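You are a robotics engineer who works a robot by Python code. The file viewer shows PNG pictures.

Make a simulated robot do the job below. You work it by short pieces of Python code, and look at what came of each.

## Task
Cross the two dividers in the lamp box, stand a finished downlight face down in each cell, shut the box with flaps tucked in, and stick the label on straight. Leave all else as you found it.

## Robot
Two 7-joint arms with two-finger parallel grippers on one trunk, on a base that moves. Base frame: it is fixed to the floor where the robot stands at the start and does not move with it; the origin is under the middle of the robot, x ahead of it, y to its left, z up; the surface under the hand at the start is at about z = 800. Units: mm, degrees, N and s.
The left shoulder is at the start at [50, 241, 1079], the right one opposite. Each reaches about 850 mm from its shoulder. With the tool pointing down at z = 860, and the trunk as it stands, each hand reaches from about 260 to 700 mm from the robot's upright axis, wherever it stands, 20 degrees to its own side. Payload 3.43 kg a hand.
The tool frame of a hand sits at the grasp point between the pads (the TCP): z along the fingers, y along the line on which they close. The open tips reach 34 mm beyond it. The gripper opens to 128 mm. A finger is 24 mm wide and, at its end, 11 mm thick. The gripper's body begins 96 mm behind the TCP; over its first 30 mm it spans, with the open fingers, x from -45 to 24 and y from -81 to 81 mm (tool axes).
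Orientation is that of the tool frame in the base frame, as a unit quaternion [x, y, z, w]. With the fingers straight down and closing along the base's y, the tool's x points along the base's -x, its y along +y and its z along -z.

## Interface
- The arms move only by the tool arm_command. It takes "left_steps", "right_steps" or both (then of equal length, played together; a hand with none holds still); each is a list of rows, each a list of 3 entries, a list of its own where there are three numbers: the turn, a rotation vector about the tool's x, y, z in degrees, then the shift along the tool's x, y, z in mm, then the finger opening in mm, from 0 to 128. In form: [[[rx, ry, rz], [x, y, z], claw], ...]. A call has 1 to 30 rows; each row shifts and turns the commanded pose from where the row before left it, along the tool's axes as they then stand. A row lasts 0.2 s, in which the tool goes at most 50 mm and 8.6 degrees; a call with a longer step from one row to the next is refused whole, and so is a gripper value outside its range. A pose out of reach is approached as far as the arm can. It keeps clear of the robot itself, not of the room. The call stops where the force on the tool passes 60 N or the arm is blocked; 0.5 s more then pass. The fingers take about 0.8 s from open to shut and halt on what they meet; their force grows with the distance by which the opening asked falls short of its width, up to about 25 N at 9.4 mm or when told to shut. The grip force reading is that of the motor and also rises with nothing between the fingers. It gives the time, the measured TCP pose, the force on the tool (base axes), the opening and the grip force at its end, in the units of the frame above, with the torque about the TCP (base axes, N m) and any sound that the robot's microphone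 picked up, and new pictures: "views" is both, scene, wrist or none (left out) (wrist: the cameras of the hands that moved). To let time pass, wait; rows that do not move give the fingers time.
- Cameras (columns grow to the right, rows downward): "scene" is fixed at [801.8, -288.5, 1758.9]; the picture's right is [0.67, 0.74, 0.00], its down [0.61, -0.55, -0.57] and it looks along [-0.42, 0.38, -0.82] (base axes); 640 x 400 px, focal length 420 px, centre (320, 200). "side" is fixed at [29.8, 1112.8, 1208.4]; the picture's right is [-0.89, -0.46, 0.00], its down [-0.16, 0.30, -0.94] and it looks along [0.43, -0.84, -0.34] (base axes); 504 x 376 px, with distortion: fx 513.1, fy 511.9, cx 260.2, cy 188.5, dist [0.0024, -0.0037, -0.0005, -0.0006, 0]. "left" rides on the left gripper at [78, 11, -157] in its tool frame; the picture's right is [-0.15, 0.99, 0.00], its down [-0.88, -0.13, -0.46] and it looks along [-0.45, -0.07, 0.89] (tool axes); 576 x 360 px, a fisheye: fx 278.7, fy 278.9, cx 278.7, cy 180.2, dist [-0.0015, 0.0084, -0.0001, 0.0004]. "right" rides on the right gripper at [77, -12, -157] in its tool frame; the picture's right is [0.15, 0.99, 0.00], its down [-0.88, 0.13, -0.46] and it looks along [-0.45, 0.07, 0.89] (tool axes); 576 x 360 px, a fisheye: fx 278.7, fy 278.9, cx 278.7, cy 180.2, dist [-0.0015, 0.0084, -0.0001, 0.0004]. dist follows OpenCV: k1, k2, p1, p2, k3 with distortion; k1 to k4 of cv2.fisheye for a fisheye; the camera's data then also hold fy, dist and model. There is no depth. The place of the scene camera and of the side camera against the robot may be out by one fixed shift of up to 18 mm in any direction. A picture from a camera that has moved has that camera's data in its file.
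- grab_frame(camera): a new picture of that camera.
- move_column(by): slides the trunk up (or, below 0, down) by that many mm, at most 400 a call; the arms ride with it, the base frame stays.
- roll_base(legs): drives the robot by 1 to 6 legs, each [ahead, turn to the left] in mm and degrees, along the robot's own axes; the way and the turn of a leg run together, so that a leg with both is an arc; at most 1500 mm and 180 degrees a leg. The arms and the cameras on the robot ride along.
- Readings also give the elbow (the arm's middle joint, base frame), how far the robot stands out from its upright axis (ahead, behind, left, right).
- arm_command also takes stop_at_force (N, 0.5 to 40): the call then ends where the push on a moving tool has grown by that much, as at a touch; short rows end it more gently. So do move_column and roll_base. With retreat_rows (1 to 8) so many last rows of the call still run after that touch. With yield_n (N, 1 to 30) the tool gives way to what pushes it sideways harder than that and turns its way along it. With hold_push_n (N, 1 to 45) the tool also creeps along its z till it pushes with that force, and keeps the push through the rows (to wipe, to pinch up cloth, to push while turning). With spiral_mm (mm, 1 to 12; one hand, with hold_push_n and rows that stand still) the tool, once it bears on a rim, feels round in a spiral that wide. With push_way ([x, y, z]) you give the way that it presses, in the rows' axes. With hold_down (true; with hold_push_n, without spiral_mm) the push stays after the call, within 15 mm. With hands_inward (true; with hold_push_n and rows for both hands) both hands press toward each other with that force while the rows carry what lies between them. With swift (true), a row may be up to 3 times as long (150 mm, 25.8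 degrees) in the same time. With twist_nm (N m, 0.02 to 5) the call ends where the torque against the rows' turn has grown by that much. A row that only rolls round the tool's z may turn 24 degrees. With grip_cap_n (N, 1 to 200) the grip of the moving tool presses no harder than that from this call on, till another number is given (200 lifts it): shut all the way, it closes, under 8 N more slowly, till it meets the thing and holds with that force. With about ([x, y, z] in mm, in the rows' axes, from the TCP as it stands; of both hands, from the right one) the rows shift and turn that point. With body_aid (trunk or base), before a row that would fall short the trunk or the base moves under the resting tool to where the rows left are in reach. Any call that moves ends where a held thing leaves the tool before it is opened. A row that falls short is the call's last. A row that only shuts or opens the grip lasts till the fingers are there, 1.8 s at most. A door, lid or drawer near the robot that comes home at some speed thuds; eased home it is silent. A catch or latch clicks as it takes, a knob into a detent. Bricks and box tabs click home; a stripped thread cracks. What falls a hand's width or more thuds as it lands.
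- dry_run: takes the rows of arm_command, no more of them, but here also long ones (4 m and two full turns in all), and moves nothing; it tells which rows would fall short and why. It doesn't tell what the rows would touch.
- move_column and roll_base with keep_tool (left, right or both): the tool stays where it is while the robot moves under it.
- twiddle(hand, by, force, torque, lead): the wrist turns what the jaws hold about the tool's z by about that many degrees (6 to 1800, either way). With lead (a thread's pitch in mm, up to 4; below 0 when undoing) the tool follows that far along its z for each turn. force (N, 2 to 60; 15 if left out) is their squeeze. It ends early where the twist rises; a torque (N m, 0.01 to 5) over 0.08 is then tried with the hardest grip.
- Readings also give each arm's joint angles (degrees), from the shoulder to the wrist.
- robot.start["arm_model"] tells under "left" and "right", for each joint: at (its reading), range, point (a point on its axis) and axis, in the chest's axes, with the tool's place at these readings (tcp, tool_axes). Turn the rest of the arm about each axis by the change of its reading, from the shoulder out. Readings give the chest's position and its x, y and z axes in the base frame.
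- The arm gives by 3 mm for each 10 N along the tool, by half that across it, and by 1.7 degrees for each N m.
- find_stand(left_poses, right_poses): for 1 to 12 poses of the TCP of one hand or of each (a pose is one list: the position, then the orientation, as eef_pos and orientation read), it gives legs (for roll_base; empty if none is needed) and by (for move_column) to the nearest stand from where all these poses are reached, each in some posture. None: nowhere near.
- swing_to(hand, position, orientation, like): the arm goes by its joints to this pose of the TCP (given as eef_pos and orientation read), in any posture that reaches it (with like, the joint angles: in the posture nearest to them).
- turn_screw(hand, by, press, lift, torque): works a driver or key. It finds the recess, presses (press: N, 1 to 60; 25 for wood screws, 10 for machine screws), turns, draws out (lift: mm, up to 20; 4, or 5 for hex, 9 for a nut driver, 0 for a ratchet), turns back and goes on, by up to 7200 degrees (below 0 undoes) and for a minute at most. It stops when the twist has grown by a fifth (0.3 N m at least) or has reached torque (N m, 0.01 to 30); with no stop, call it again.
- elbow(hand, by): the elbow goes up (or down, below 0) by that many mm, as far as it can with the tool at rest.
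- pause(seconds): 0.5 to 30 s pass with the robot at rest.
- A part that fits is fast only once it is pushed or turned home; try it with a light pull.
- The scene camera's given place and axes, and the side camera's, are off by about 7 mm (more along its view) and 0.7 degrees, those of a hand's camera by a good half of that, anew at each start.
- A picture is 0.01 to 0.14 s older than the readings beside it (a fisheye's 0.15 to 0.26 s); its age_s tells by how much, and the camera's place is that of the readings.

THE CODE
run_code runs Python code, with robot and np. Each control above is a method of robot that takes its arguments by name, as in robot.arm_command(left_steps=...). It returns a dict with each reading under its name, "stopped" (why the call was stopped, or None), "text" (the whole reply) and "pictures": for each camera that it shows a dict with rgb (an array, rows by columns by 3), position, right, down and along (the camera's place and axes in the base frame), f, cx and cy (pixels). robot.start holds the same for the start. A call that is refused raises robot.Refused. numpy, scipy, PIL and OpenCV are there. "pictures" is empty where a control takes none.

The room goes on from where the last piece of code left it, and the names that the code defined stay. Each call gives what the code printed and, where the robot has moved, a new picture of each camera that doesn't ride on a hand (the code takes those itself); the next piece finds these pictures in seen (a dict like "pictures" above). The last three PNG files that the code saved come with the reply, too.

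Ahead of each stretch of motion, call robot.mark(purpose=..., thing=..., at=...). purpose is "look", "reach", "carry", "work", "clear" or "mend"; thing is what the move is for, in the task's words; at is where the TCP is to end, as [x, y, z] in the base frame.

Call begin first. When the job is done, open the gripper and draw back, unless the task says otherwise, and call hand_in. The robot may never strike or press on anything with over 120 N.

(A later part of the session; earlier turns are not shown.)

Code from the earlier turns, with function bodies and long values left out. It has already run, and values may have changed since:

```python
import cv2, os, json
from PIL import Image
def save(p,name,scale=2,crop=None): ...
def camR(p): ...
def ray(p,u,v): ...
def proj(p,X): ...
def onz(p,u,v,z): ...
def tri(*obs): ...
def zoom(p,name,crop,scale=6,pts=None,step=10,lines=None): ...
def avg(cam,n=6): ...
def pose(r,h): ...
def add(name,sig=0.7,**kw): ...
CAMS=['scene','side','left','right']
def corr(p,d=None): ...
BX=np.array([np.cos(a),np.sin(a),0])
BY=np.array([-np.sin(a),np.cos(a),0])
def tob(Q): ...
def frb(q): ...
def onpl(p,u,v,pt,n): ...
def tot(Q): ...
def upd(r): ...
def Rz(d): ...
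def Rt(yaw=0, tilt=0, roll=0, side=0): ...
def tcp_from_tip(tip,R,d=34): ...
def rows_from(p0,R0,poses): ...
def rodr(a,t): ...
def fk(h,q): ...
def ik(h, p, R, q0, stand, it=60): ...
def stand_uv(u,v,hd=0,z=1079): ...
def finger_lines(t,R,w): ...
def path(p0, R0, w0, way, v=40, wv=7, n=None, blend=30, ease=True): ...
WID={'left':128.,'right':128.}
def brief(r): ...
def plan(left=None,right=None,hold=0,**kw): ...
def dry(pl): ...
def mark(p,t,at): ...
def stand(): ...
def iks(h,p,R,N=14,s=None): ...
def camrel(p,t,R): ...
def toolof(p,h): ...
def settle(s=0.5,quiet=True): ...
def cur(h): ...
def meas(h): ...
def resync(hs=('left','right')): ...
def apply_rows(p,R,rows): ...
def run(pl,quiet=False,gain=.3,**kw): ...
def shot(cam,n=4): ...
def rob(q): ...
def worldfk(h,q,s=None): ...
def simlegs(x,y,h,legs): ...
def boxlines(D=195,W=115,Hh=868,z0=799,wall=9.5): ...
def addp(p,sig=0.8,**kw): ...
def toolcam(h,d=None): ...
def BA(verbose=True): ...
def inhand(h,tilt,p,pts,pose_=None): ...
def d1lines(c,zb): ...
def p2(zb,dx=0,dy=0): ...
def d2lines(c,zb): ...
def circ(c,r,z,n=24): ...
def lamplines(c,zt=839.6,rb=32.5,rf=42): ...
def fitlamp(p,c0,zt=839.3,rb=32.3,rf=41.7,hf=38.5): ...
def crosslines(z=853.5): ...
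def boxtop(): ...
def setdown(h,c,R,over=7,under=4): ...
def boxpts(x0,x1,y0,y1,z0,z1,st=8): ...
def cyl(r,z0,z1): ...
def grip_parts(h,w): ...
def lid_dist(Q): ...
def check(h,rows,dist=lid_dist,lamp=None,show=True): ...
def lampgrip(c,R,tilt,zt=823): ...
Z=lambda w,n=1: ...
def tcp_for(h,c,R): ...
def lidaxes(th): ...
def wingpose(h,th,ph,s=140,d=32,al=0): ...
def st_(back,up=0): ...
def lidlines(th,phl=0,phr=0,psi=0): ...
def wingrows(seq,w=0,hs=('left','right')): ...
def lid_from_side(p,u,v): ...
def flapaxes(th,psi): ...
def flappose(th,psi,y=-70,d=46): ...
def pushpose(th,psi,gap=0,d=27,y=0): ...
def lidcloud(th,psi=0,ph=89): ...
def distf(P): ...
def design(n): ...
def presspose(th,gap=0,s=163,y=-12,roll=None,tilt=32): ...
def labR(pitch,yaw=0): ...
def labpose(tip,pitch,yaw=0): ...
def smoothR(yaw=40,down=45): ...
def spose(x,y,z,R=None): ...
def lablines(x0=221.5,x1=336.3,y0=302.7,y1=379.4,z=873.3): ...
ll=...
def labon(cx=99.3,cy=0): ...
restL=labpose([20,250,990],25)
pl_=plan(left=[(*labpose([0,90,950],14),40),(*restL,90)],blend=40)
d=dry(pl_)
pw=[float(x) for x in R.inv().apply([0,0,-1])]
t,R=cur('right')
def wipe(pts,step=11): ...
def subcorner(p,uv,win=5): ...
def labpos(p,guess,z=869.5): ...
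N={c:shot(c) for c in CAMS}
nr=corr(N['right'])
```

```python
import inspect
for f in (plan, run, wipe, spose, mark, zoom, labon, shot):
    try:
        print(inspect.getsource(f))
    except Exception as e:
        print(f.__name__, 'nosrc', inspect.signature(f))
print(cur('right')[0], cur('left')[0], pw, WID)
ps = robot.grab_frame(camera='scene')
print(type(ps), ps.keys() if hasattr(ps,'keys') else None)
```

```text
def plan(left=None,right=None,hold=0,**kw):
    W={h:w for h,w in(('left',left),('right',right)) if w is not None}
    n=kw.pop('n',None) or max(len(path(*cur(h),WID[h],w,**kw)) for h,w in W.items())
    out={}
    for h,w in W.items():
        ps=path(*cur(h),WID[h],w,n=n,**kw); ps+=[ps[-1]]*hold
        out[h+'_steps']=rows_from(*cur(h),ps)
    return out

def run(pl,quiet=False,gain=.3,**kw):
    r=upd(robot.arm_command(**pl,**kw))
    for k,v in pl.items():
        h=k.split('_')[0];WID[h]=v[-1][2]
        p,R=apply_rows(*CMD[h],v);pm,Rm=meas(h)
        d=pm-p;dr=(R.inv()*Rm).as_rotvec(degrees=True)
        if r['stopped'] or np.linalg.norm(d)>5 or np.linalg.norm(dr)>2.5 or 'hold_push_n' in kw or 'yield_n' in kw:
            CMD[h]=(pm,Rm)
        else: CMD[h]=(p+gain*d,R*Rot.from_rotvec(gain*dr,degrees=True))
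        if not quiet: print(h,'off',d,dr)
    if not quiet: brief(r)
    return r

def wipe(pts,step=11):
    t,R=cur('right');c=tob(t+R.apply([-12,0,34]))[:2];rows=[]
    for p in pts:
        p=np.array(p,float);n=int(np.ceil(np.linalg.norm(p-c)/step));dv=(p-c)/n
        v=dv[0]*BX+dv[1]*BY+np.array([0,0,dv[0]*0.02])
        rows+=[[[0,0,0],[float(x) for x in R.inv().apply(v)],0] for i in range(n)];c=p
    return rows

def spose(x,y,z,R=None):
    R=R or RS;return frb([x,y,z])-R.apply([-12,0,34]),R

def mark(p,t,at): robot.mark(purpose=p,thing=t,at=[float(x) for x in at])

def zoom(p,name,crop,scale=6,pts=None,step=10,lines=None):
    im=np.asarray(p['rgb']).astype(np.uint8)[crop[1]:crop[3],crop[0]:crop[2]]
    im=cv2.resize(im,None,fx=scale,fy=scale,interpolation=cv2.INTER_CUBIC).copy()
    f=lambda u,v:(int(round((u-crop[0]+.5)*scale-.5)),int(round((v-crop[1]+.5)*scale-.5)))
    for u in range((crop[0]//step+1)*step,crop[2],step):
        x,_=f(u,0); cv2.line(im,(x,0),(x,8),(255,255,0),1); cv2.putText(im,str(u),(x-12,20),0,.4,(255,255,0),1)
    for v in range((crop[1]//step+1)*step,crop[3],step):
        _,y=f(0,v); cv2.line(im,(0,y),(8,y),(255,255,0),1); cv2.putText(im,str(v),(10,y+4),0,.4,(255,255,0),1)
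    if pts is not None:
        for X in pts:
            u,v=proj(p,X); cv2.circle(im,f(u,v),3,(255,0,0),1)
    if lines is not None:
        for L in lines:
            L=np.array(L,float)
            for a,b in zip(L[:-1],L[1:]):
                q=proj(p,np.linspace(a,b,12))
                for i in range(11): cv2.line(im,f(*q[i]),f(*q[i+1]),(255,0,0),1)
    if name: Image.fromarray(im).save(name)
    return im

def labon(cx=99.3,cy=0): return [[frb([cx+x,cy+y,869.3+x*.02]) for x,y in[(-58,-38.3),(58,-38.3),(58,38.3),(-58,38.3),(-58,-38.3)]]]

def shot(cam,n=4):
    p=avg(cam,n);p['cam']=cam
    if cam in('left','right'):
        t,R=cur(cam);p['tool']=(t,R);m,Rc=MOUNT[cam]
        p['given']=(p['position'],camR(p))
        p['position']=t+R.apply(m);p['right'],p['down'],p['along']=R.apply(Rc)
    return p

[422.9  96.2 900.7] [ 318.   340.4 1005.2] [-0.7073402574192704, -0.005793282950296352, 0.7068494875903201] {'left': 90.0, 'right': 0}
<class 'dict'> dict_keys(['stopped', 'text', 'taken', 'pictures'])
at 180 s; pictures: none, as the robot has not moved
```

```python
S=shot('scene'); 
try: S=corr(S)
except Exception as e: print(e)
c=proj(S,frb([99,0,870])); print(c)
u,v=[int(x) for x in np.ravel(c)]
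zoom(S,'a.png',(u-80,v-60,u+80,v+60),5,lines=labon(93,2))
Rr=shot('right'); Image.fromarray(cv2.resize(np.asarray(Rr['rgb']).astype(np.uint8),None,fx=2,fy=2,interpolation=cv2.INTER_CUBIC)).save('b.png')
L=shot('left'); Image.fromarray(cv2.resize(np.asarray(L['rgb']).astype(np.uint8),None,fx=2,fy=2,interpolation=cv2.INTER_CUBIC)).save('c.png')
```

```text
[357.  243.5]
at 180 s; pictures: a.png, b.png, c.png
```

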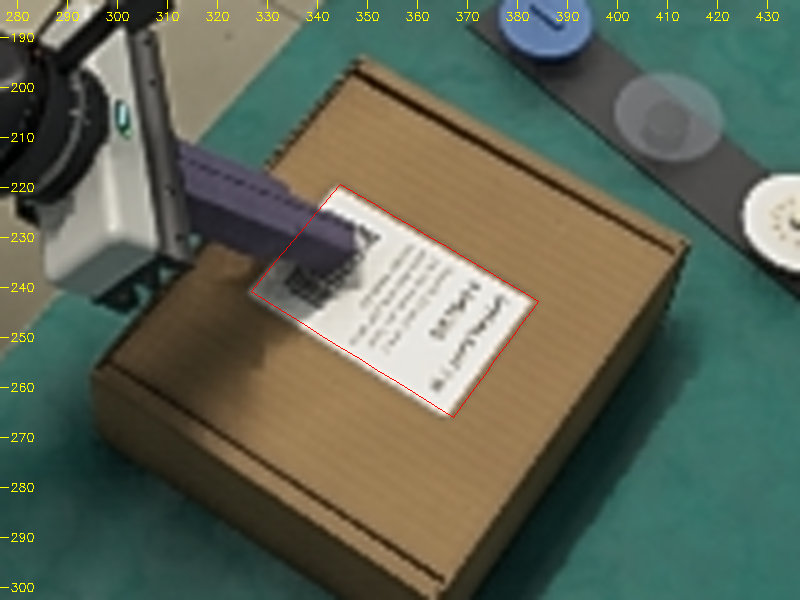

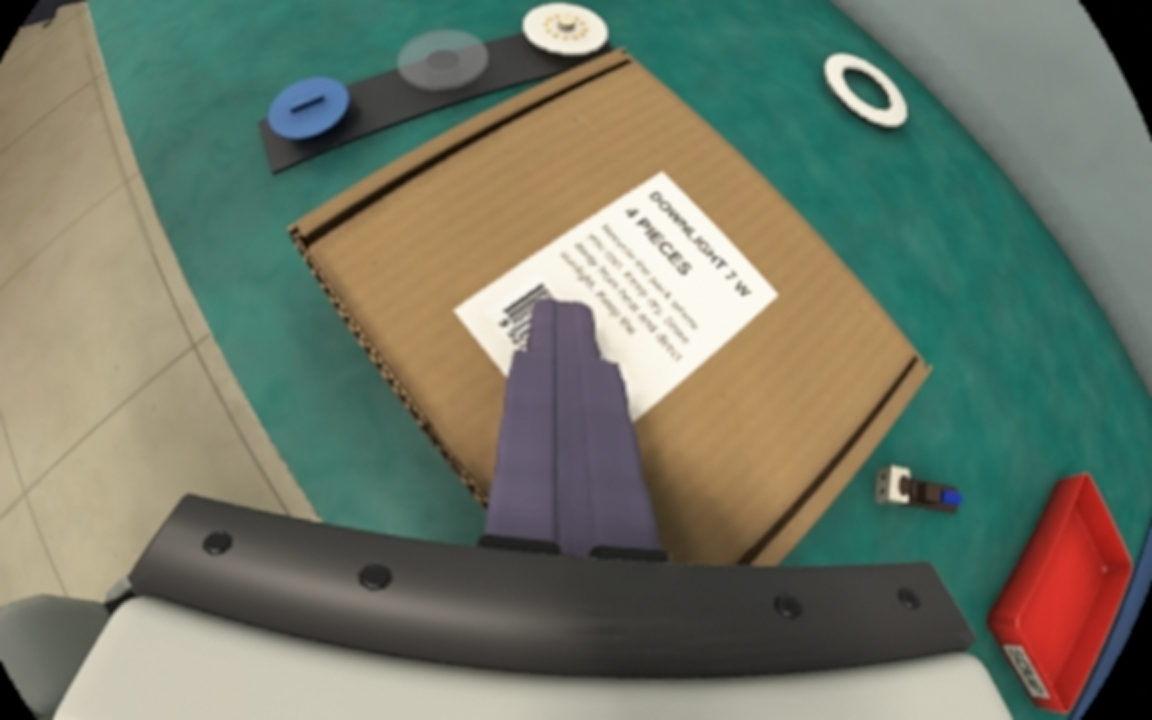

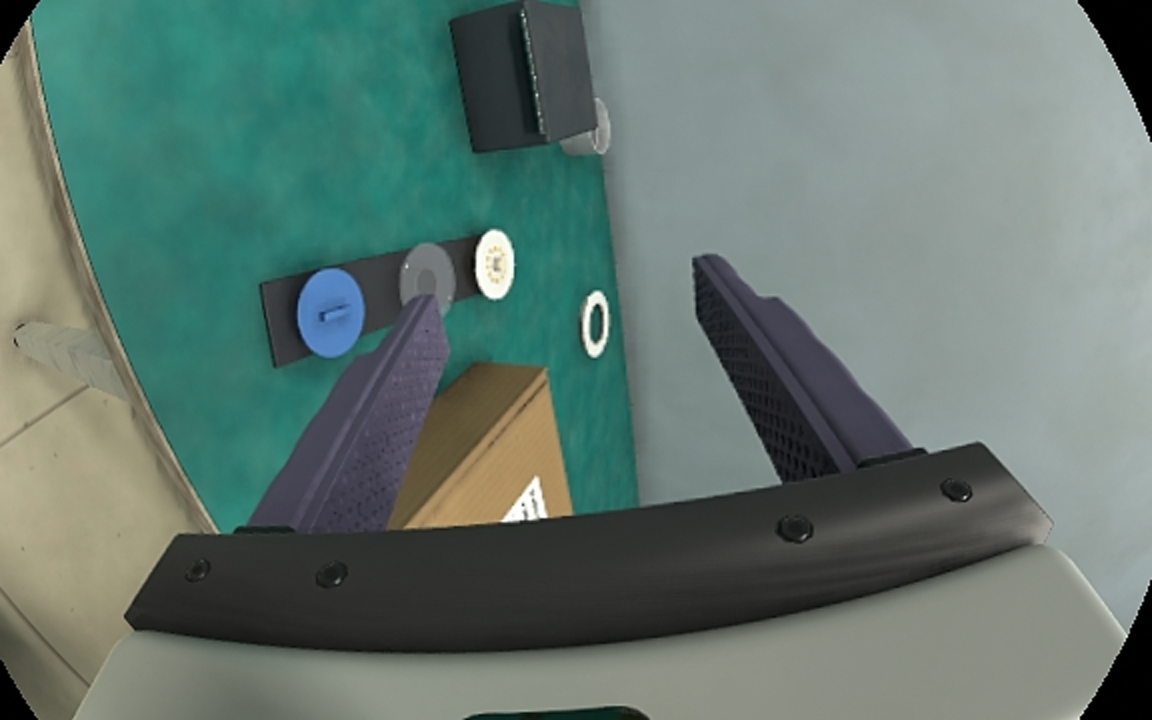

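```python
rows=wipe([(50,25),(136,25),(136,-21),(50,-21)],step=10.5)
print(len(rows))
mark('work','label',spose(50,-21,869)[0])
r=run(dict(right_steps=rows),hold_push_n=8,push_way=pw)
t,R=meas('right');print(tob(t+R.apply([-12,0,34])))
S=corr(shot('scene'))
zoom(S,'a.png',(u-80,v-60,u+80,v+70),5,lines=labon(93,2))
Rr=shot('right'); Image.fromarray(cv2.resize(np.asarray(Rr['rgb']).astype(np.uint8),None,fx=2,fy=2,interpolation=cv2.INTER_CUBIC)).save('b.png')
```

```text
26
right off [ 0.1 -0.2 -0.2] [-0.2  0.3  0.1]
left: p=[ 317.9  339.7 1004.8] F=[ 0.  -0.3  0.1] M=[0.02, 0.01, 0.0] w=90.1 g=0.0 q=[  94.   68. -111.  138.   10.  -66.    3.]
right: p=[423.7  74.3 900.4] F=[ 4.2 -0.1  7.5] M=[0.11, -0.17, -0.08] w=0.0 g=17.7 q=[  46.   32.  -55.  106. -136.   61.   16.] 
 stopped: None {'t': 185.4, "right joints allow a turn about the tool's z of": [200.0, -280.0]} chest [-119.8, -16.5, 1174.0]
[ 50.2 -21.2 868.2]
at 185 s; pictures: scene, side, a.png, b.png
```

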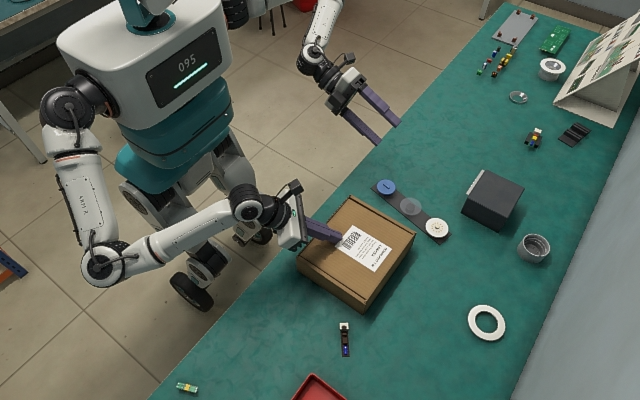

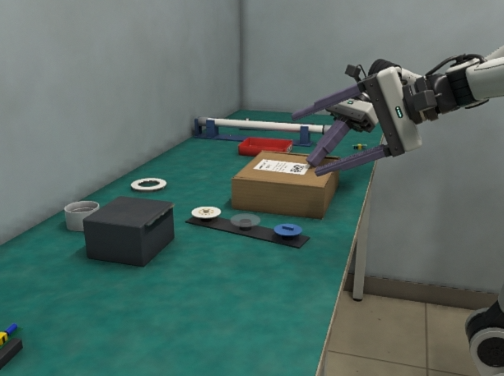

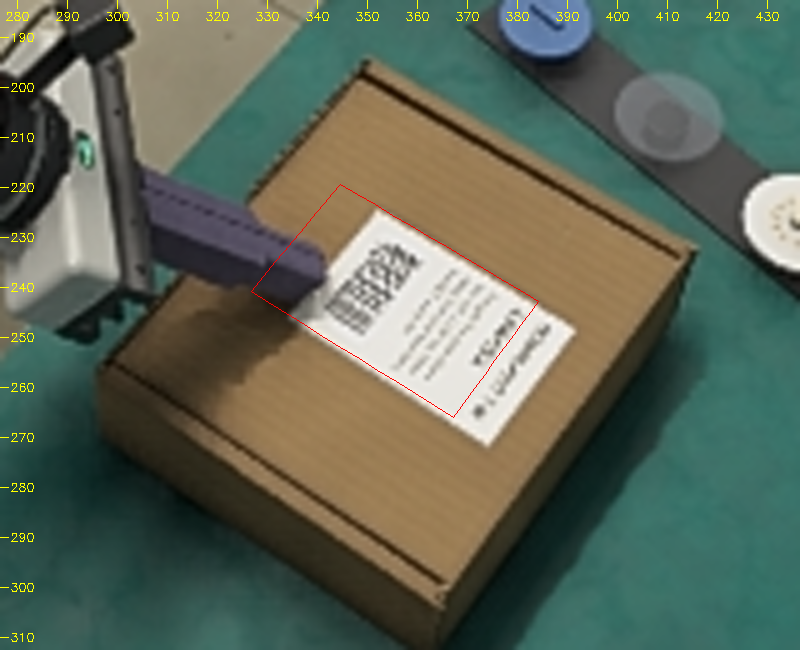

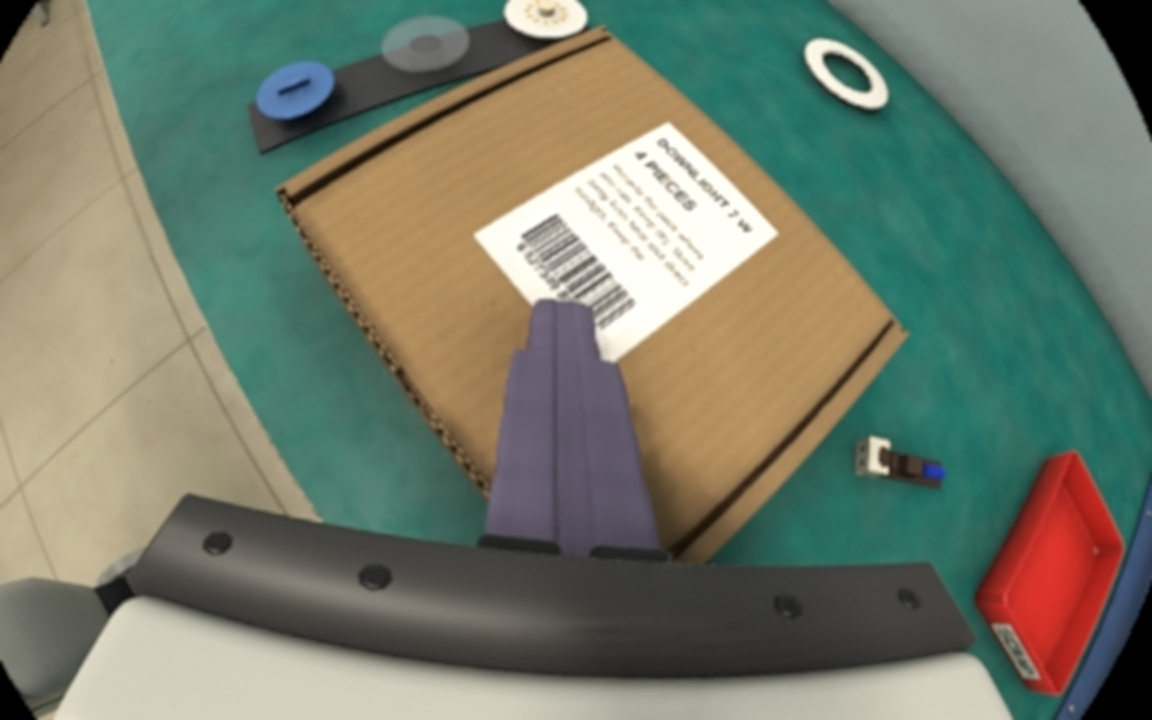

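```python
S=corr(shot('scene',8)); Rr=shot('right',8)
zoom(S,'a.png',(285,185,425,320),7,lines=boxtop())
zoom(Rr,'b.png',(120,0,470,300),3,step=20,lines=boxtop())
Sd=shot('side',8); zoom(Sd,'c.png',(220,135,350,225),8)
print(BX,BY)
```

```text
[1.  0.2 0. ] [-0.2  1.   0. ]
at 185 s; pictures: a.png, b.png, c.png
```

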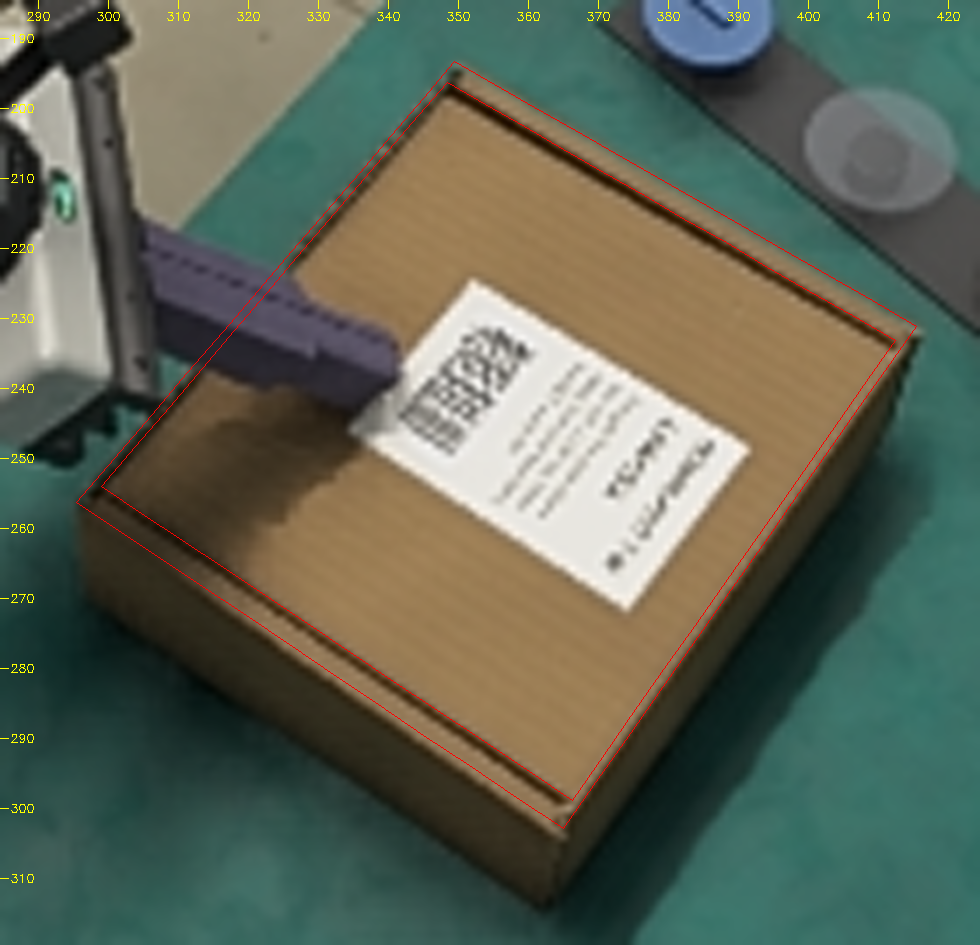

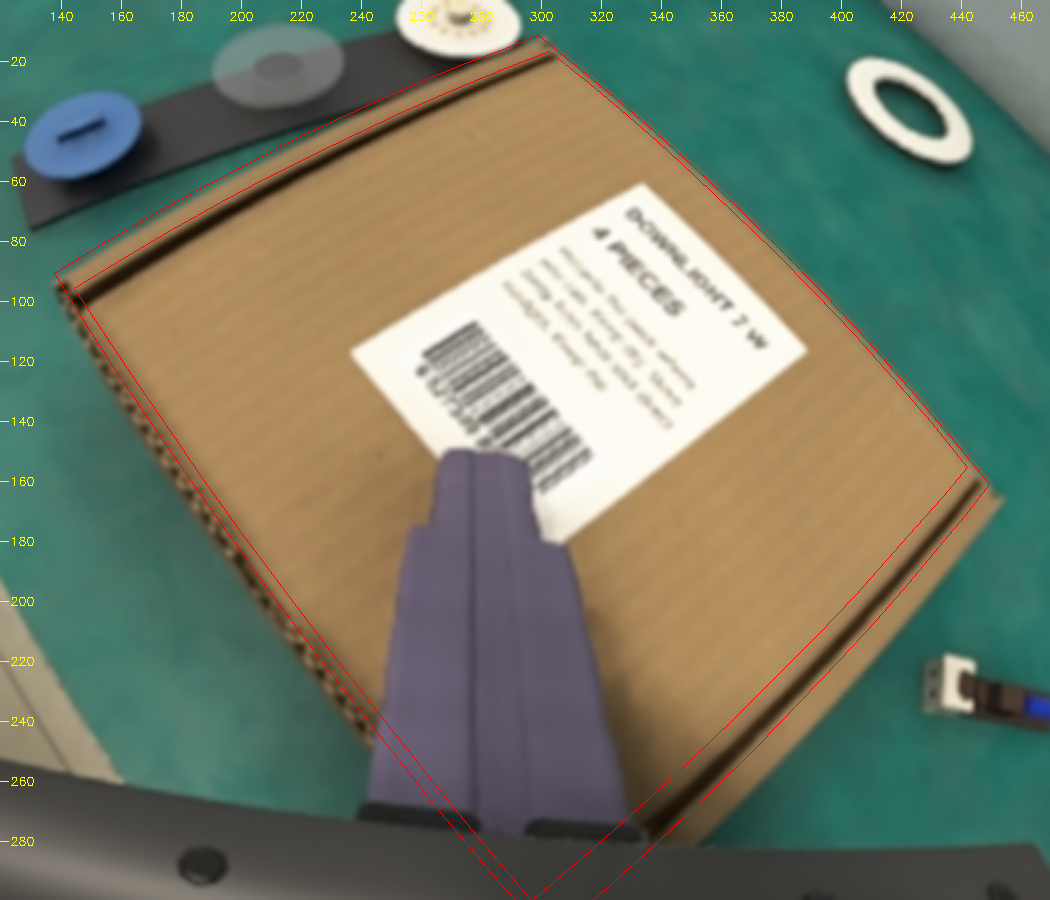

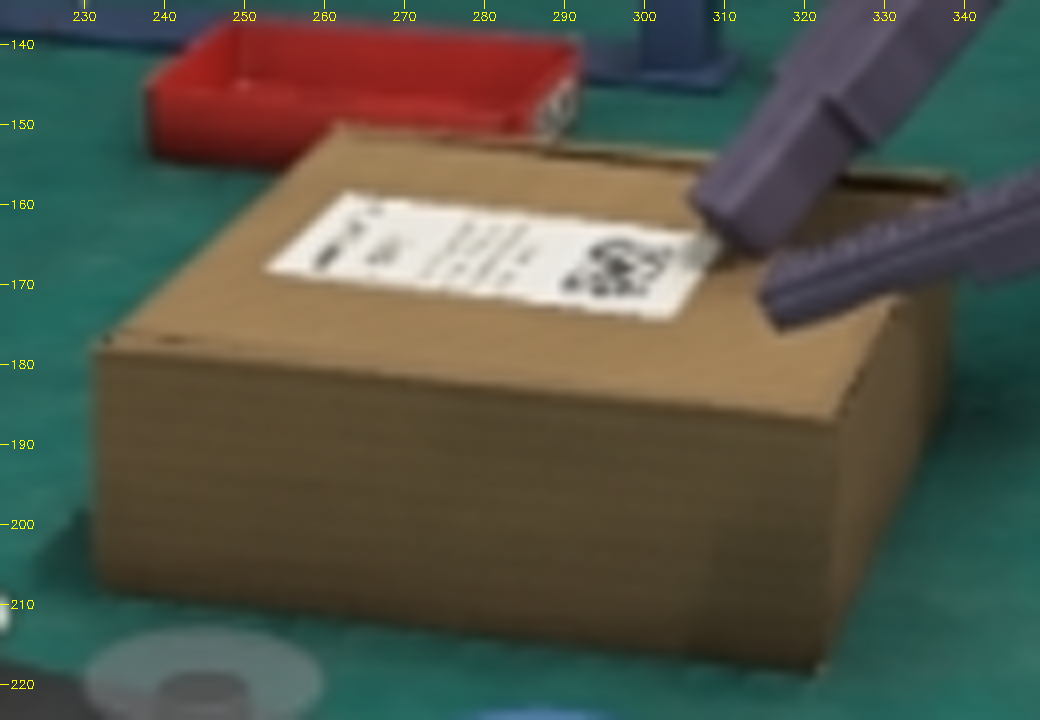

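```python
np.set_printoptions(precision=1,suppress=True)
g=[(58,-40),(174,-40),(174,37),(58,37)]
for nm,p in(('scene',S),('right',Rr)):
    q=np.array(labpos(p,g));print(nm,q[:,:2].tolist().__repr__()[:0],np.round(q[:,:2],1).tolist())
    a=lambda v:np.degrees(np.arctan2(v[1],v[0]))
    print(' angles',a(q[1]-q[0]),a(q[2]-q[3]),a(q[2]-q[1])-90,a(q[3]-q[0])-90)
# dark slots along the lid's sides
def slot(p,y0,xs):
    im=np.asarray(p['rgb']).astype(np.float32).sum(2);out=[]
    for x in xs:
        ys=np.arange(y0-9,y0+9,.25)
        uv=proj(p,frb([[x,y,868.5] for y in ys])).astype(np.float32)
        val=cv2.remap(im,uv[:,0].reshape(1,-1),uv[:,1].reshape(1,-1),cv2.INTER_CUBIC)[0]
        w=np.clip(np.percentile(val,45)-val,0,None)**2;out.append((w*ys).sum()/w.sum())
    c=np.polyfit(xs,out,1);return round(float(np.degrees(c[0])),2),round(float(np.polyval(c,100)),1)
for nm,p in(('scene',S),('right',Rr)):
    print(nm,slot(p,102,np.arange(15,180,5)),slot(p,-105,np.arange(70,185,5)))
```

```text
scene  [[55.6, -34.6], [172.4, -40.2], [173.9, 37.0], [59.0, 39.2]]
 angles -2.728153468485035 -1.075107809227999 -1.0704519139180206 -2.6118053586469756
right  [[61.6, -38.1], [170.2, -42.6], [170.9, 34.9], [55.3, 35.3]]
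 angles -2.3902696088084325 -0.19237304670203473 -0.4544621716405146 4.921120416768147
scene (0.18, 102.9) (-0.22, -106.3)
right (0.79, 100.7) (-0.07, -110.9)
at 185 s; pictures: none, as the robot has not moved
```

```python
t,R=cur('right')
WID['right']=0
way=[(*spose(62,-19,882),0),(*spose(148,-4,884),0),(*spose(161,-2,872.5),0)]
pl=plan(right=way)
print(len(pl['right_steps']));dry(pl)
```

```text
5
dry 5 rows: every row is in reach
at 185 s; pictures: scene, side
```

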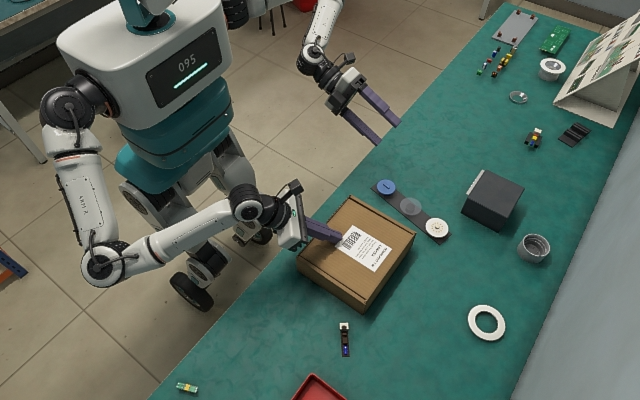

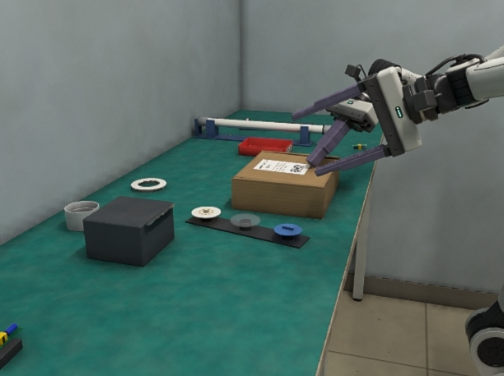

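```python
t,R=cur('right')
ps=[(*spose(50,-21,880),0),(*spose(70,-17,890),0),(*spose(108,-10,892),0),(*spose(142,-4,888),0),(*spose(158,-2,880),0),(*spose(160,-2,873),0)]
pl=dict(right_steps=rows_from(t,R,ps))
mark('mend','label',ps[-1][0])
r=run(pl)
Rr=shot('right'); print(np.round(np.array(labpos(Rr,[(172,-42),(172,35)]))[:,:2],1))
r=run(dict(right_steps=Z(0,5)),hold_push_n=12,push_way=pw)
t,R=meas('right');print(tob(t+R.apply([-12,0,34])))
S=corr(shot('scene'))
zoom(S,'a.png',(285,185,425,320),6,lines=labon(115,-1.5))
```

```text
right off [-2.1  1.  -0.7] [ 0.8 -0.8 -0.1]
left: p=[ 317.5  339.4 1005.2] F=[ 0.5 -0.1  0.6] M=[0.02, -0.02, -0.02] w=90.1 g=0.0 q=[  94.   68. -111.  138.   10.  -66.    3.]
right: p=[526.  116.7 904.8] F=[-2.6 -1.9  5.7] M=[0.06, 0.04, 0.02] w=0.0 g=17.6 q=[  58.   18.  -55.   74. -124.   57.   -2.] 
 stopped: None {'t': 186.9, "right joints allow a turn about the tool's z of": [200.0, -180.0]} chest [-120.4, -16.7, 1174.1]
[[174.2 -44.4]
 [175.4  33.6]]
right off [-1.1  0.8 -0.9] [ 0.4 -0.2 -0.1]
left: p=[ 317.   340.5 1006.1] F=[ 0.2 -0.4 -0.3] M=[-0.01, 0.03, -0.02] w=90.1 g=0.0 q=[  94.   68. -111.  138.   10.  -66.    3.]
right: p=[526.4 116.8 904.4] F=[-2.9 -3.1 11.2] M=[0.07, -0.01, 0.02] w=0.0 g=17.5 q=[  58.   18.  -55.   74. -124.   57.   -2.] 
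 stopped: None {'t': 188.1, "right joints allow a turn about the tool's z of": [200.0, -180.0]} chest [-120.6, -17.8, 1174.1]
[158.1  -0.5 871.7]
at 188 s; pictures: scene, side, a.png
```

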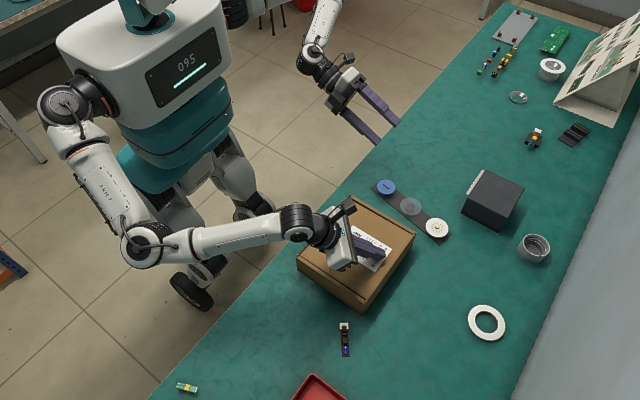

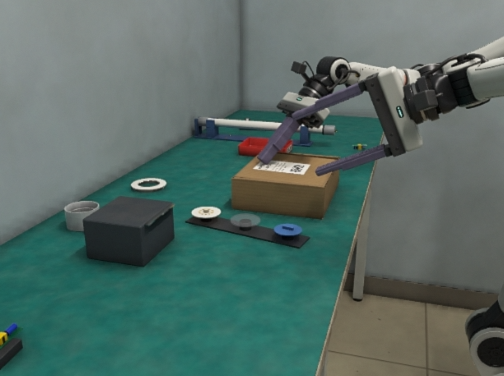

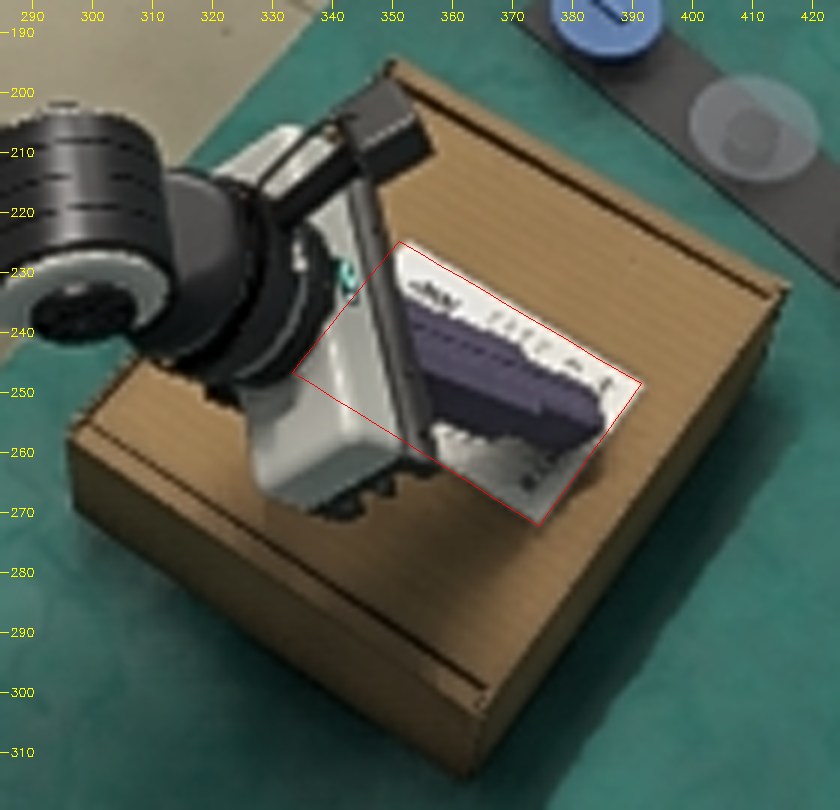

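```python
mark('work','label',spose(113,-2,870)[0])
r=run(dict(right_steps=wipe([(113,-2)],step=7)+Z(0,8)),hold_push_n=14,push_way=pw)
t,R=meas('right');print(tob(t+R.apply([-12,0,34])))
S=corr(shot('scene',8));Rr=shot('right')
zoom(S,'a.png',(285,185,425,320),6,lines=labon(115,-1.5))
for p in(S,Rr):print(np.round(np.array(labpos(p,[(172,-41),(172,36),(58,37)]))[:,:2],1).tolist())
Image.fromarray(cv2.resize(np.asarray(Rr['rgb']).astype(np.uint8),None,fx=2,fy=2,interpolation=cv2.INTER_CUBIC)).save('b.png')
```

```text
right off [ 3.   0.9 -1.3] [-0.4  0.9 -0.2]
left: p=[ 317.5  340.6 1005.7] F=[ 0.2 -0.1  0.2] M=[0.01, 0.04, -0.03] w=90.1 g=0.2 q=[  94.   68. -111.  138.   10.  -66.    3.]
right: p=[485.5 107.1 902.2] F=[ 5.   1.3 13.6] M=[0.19, -0.28, -0.05] w=0.0 g=17.6 q=[  53.   23.  -56.   87. -130.   58.    6.] 
 stopped: None {'t': 191.4, "right joints allow a turn about the tool's z of": [200.0, -260.0]} chest [-120.2, -16.7, 1172.6]
[116.6  -1.5 869.8]
[[170.4, -40.8], [172.2, 36.4], [57.6, 39.0]]
[[169.3, -43.0], [169.9, 34.1], [58.0, 37.3]]
at 191 s; pictures: scene, side, a.png, b.png
```

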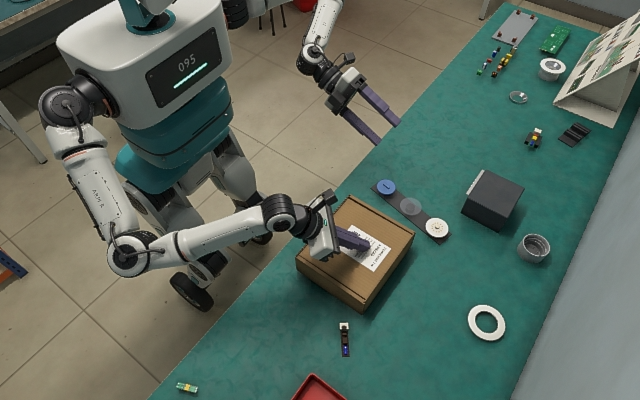

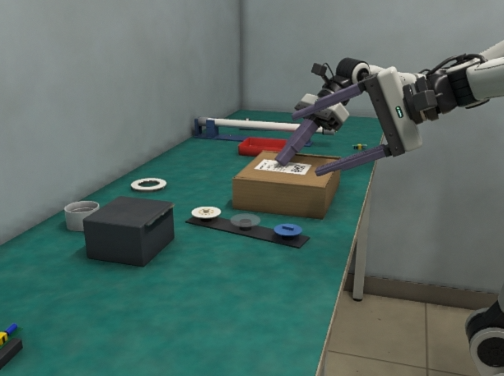

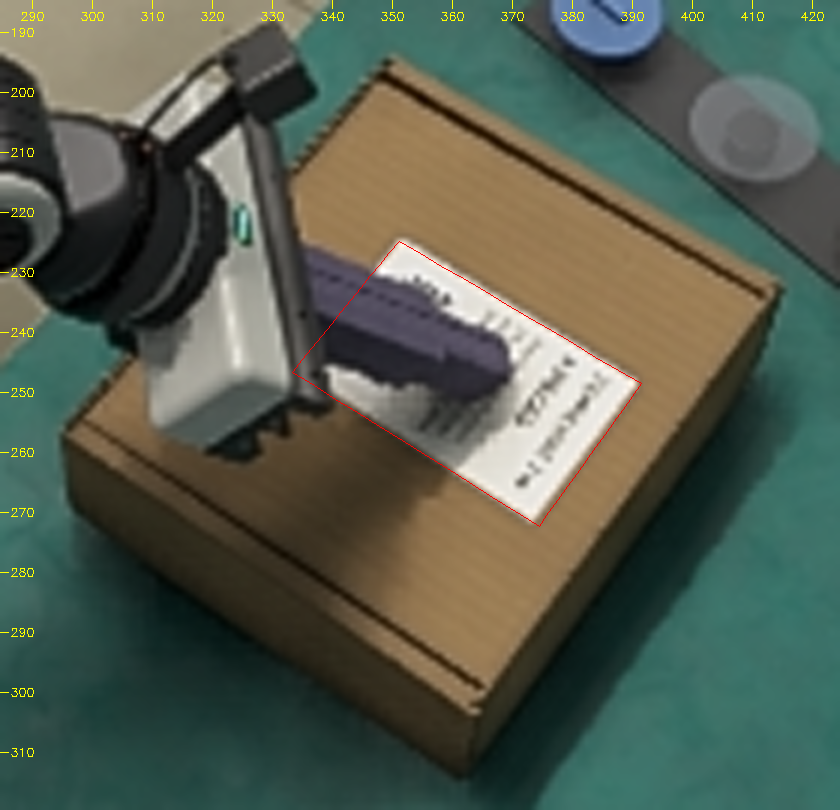

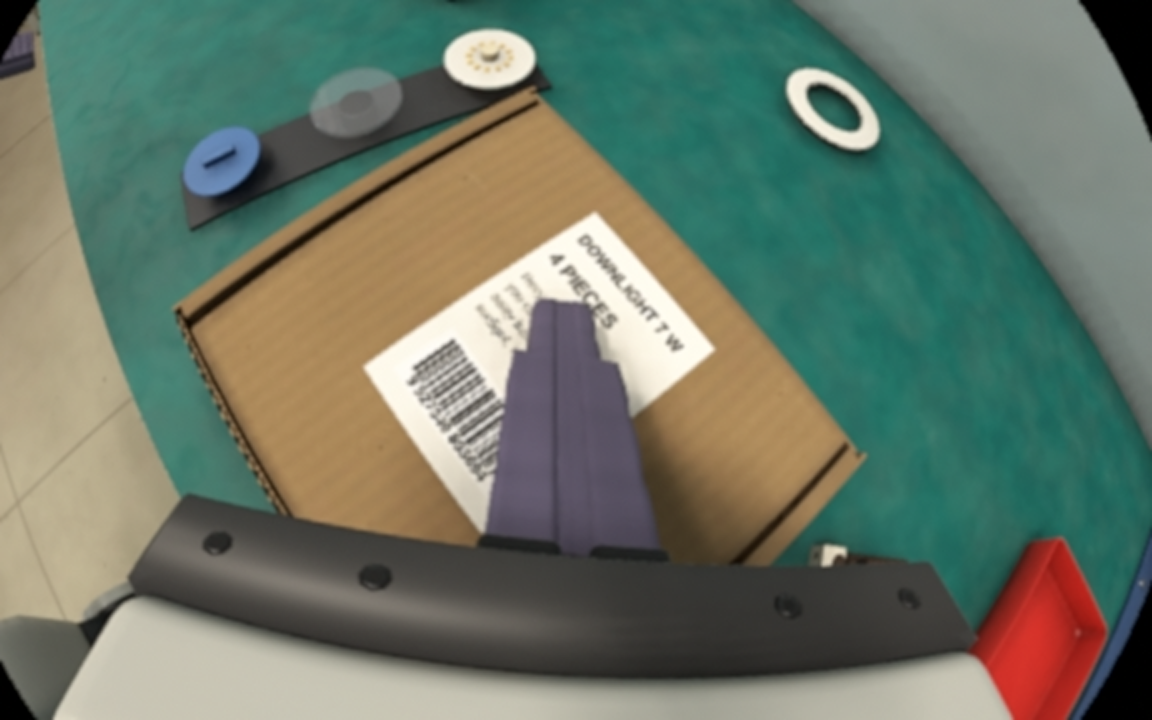

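```python
WID['right']=0
t,R=cur('right')
end=spose(20,-200,990)
pl=plan(right=[(t+[0,0,45],R,15),(*end,90)],blend=20)
dry(pl)
d=robot.dry_run(**pl)
if 'every row is in reach' in d['text']:
    mark('clear','label',end[0])
    r=run(pl)
    S=corr(shot('scene',8));Rr=shot('right',6)
    zoom(S,'a.png',(285,185,425,320),7)
    q=np.array(labpos(S,[(56,-38),(171,-41),(172,36),(58,38)]));print(np.round(q[:,:2],1).tolist())
    print(' angles',a(q[1]-q[0]),a(q[2]-q[3]),a(q[2]-q[1])-90,a(q[3]-q[0])-90)
    print(slot(S,102,np.arange(15,180,5)),slot(S,-105,np.arange(15,185,5)))
    Image.fromarray(cv2.resize(np.asarray(Rr['rgb']).astype(np.uint8),None,fx=2,fy=2,interpolation=cv2.INTER_CUBIC)).save('b.png')
    Sd=shot('side',8); zoom(Sd,'c.png',(220,135,350,225),8)
```

```text
dry 8 rows: every row is in reach
right off [ 0.  -0.6 -8.2] [ 0.2 -1.5  0.5]
left: p=[ 316.3  339.3 1004.5] F=[ 1.  -0.7 -0.1] M=[0.0, -0.02, 0.01] w=90.1 g=0.1 q=[  94.   68. -111.  138.   10.  -66.    3.]
right: p=[ 431.2 -107.2 1014.3] F=[ 0.5 -0.1  0.7] M=[-0.02, 0.01, 0.04] w=90.0 g=0.1 q=[  48.   61.  -37.  116. -101.   68.    1.] 
 stopped: None {'t': 193.5, "right joints allow a turn about the tool's z of": [190.0, -170.0]} chest [-119.5, -17.3, 1172.8]
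[[55.1, -38.1], [170.5, -40.4], [172.2, 36.4], [57.1, 38.9]]
 angles -1.1683592543566614 -1.2662384301379783 -1.2624113361441687 -1.4684050316737967
(0.11, 102.7) (-0.27, -106.6)
at 193 s; pictures: scene, side, a.png, b.png, c.png
```

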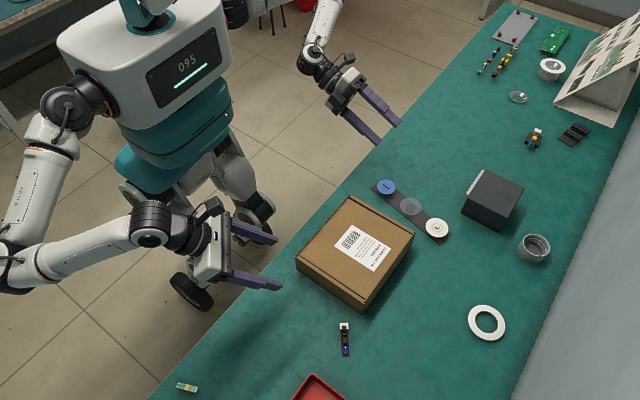

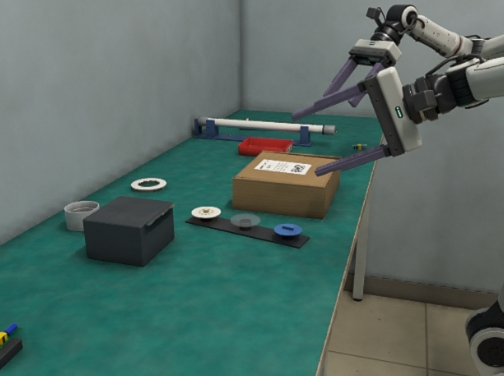

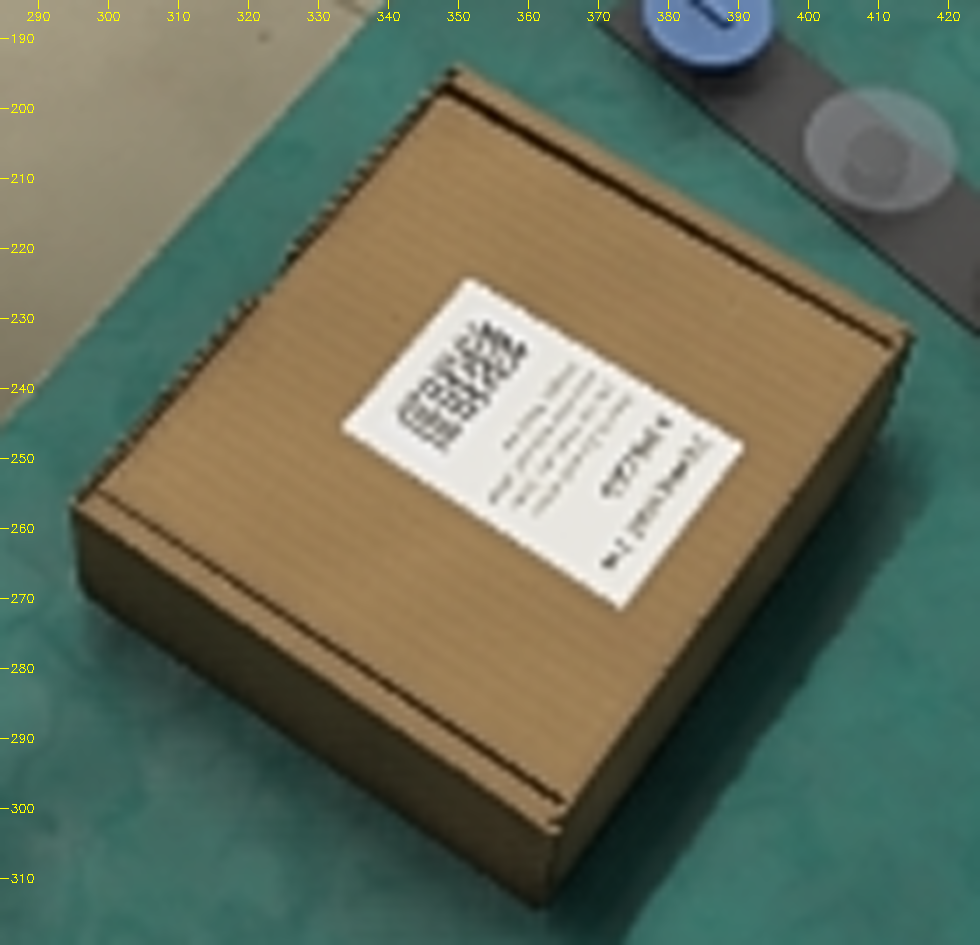

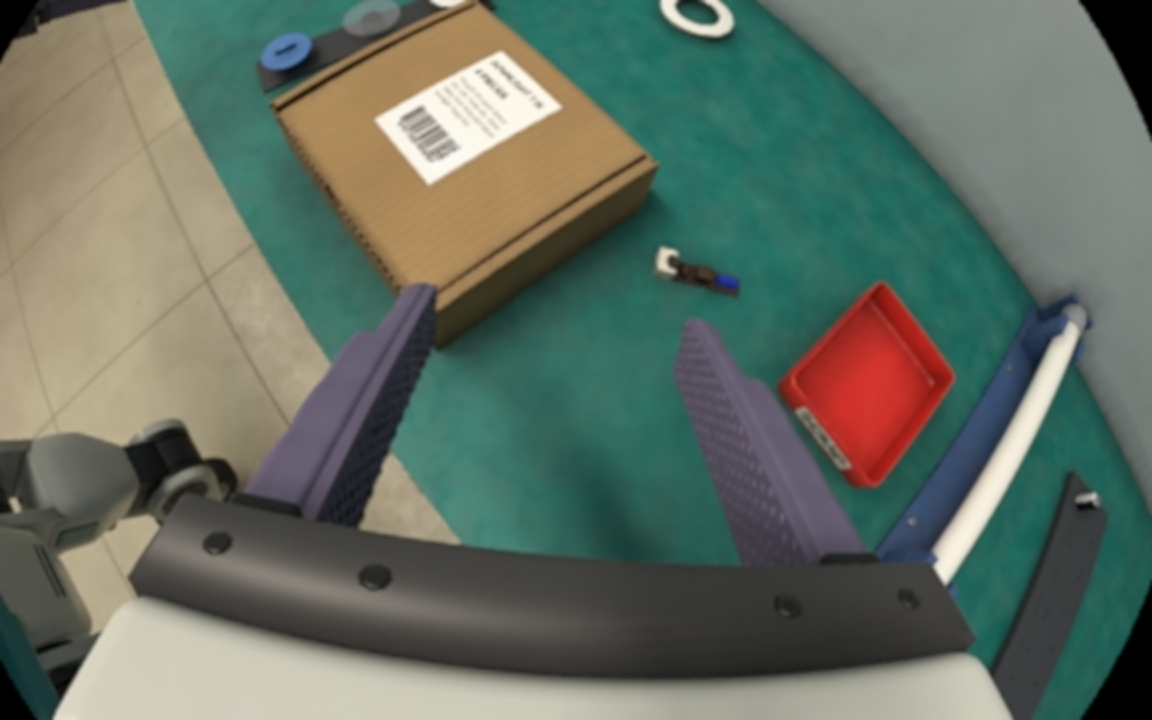

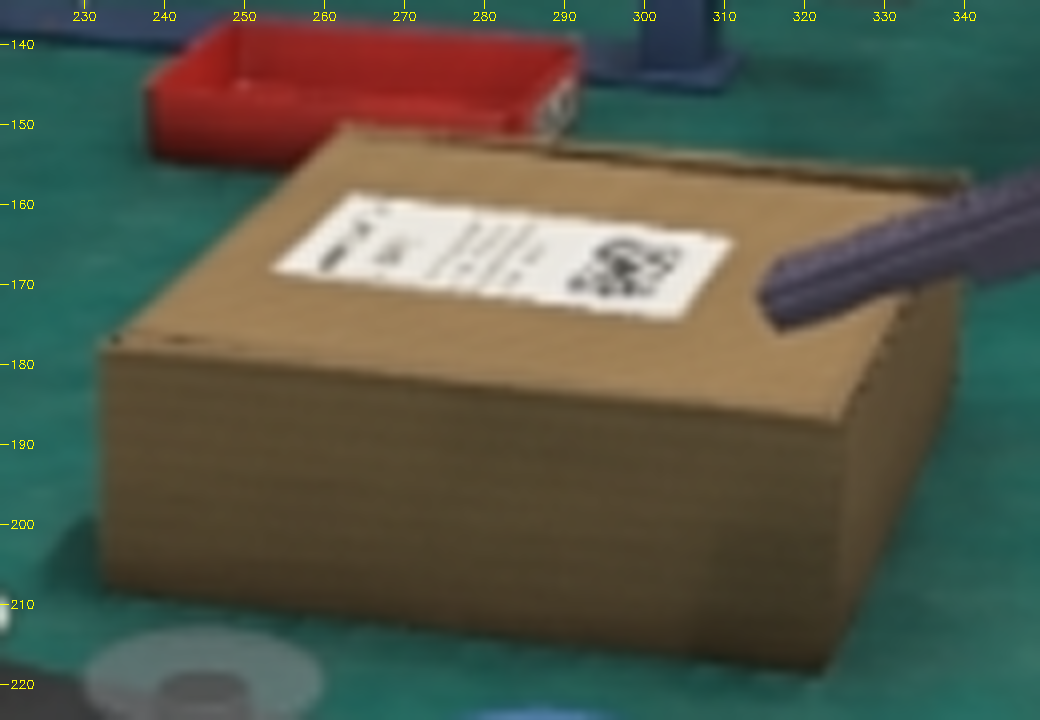

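```python
for cam,nm in(('scene','a.png'),('side','b.png')):
    A=np.asarray(robot.start['pictures'][cam]['rgb']).astype(np.uint8);B=np.asarray(shot(cam)['rgb']).astype(np.uint8)
    Image.fromarray(cv2.resize(np.vstack([A,B]),None,fx=1.6,fy=1.6,interpolation=cv2.INTER_CUBIC)).save(nm)
```

```text
at 193 s; pictures: a.png, b.png
```

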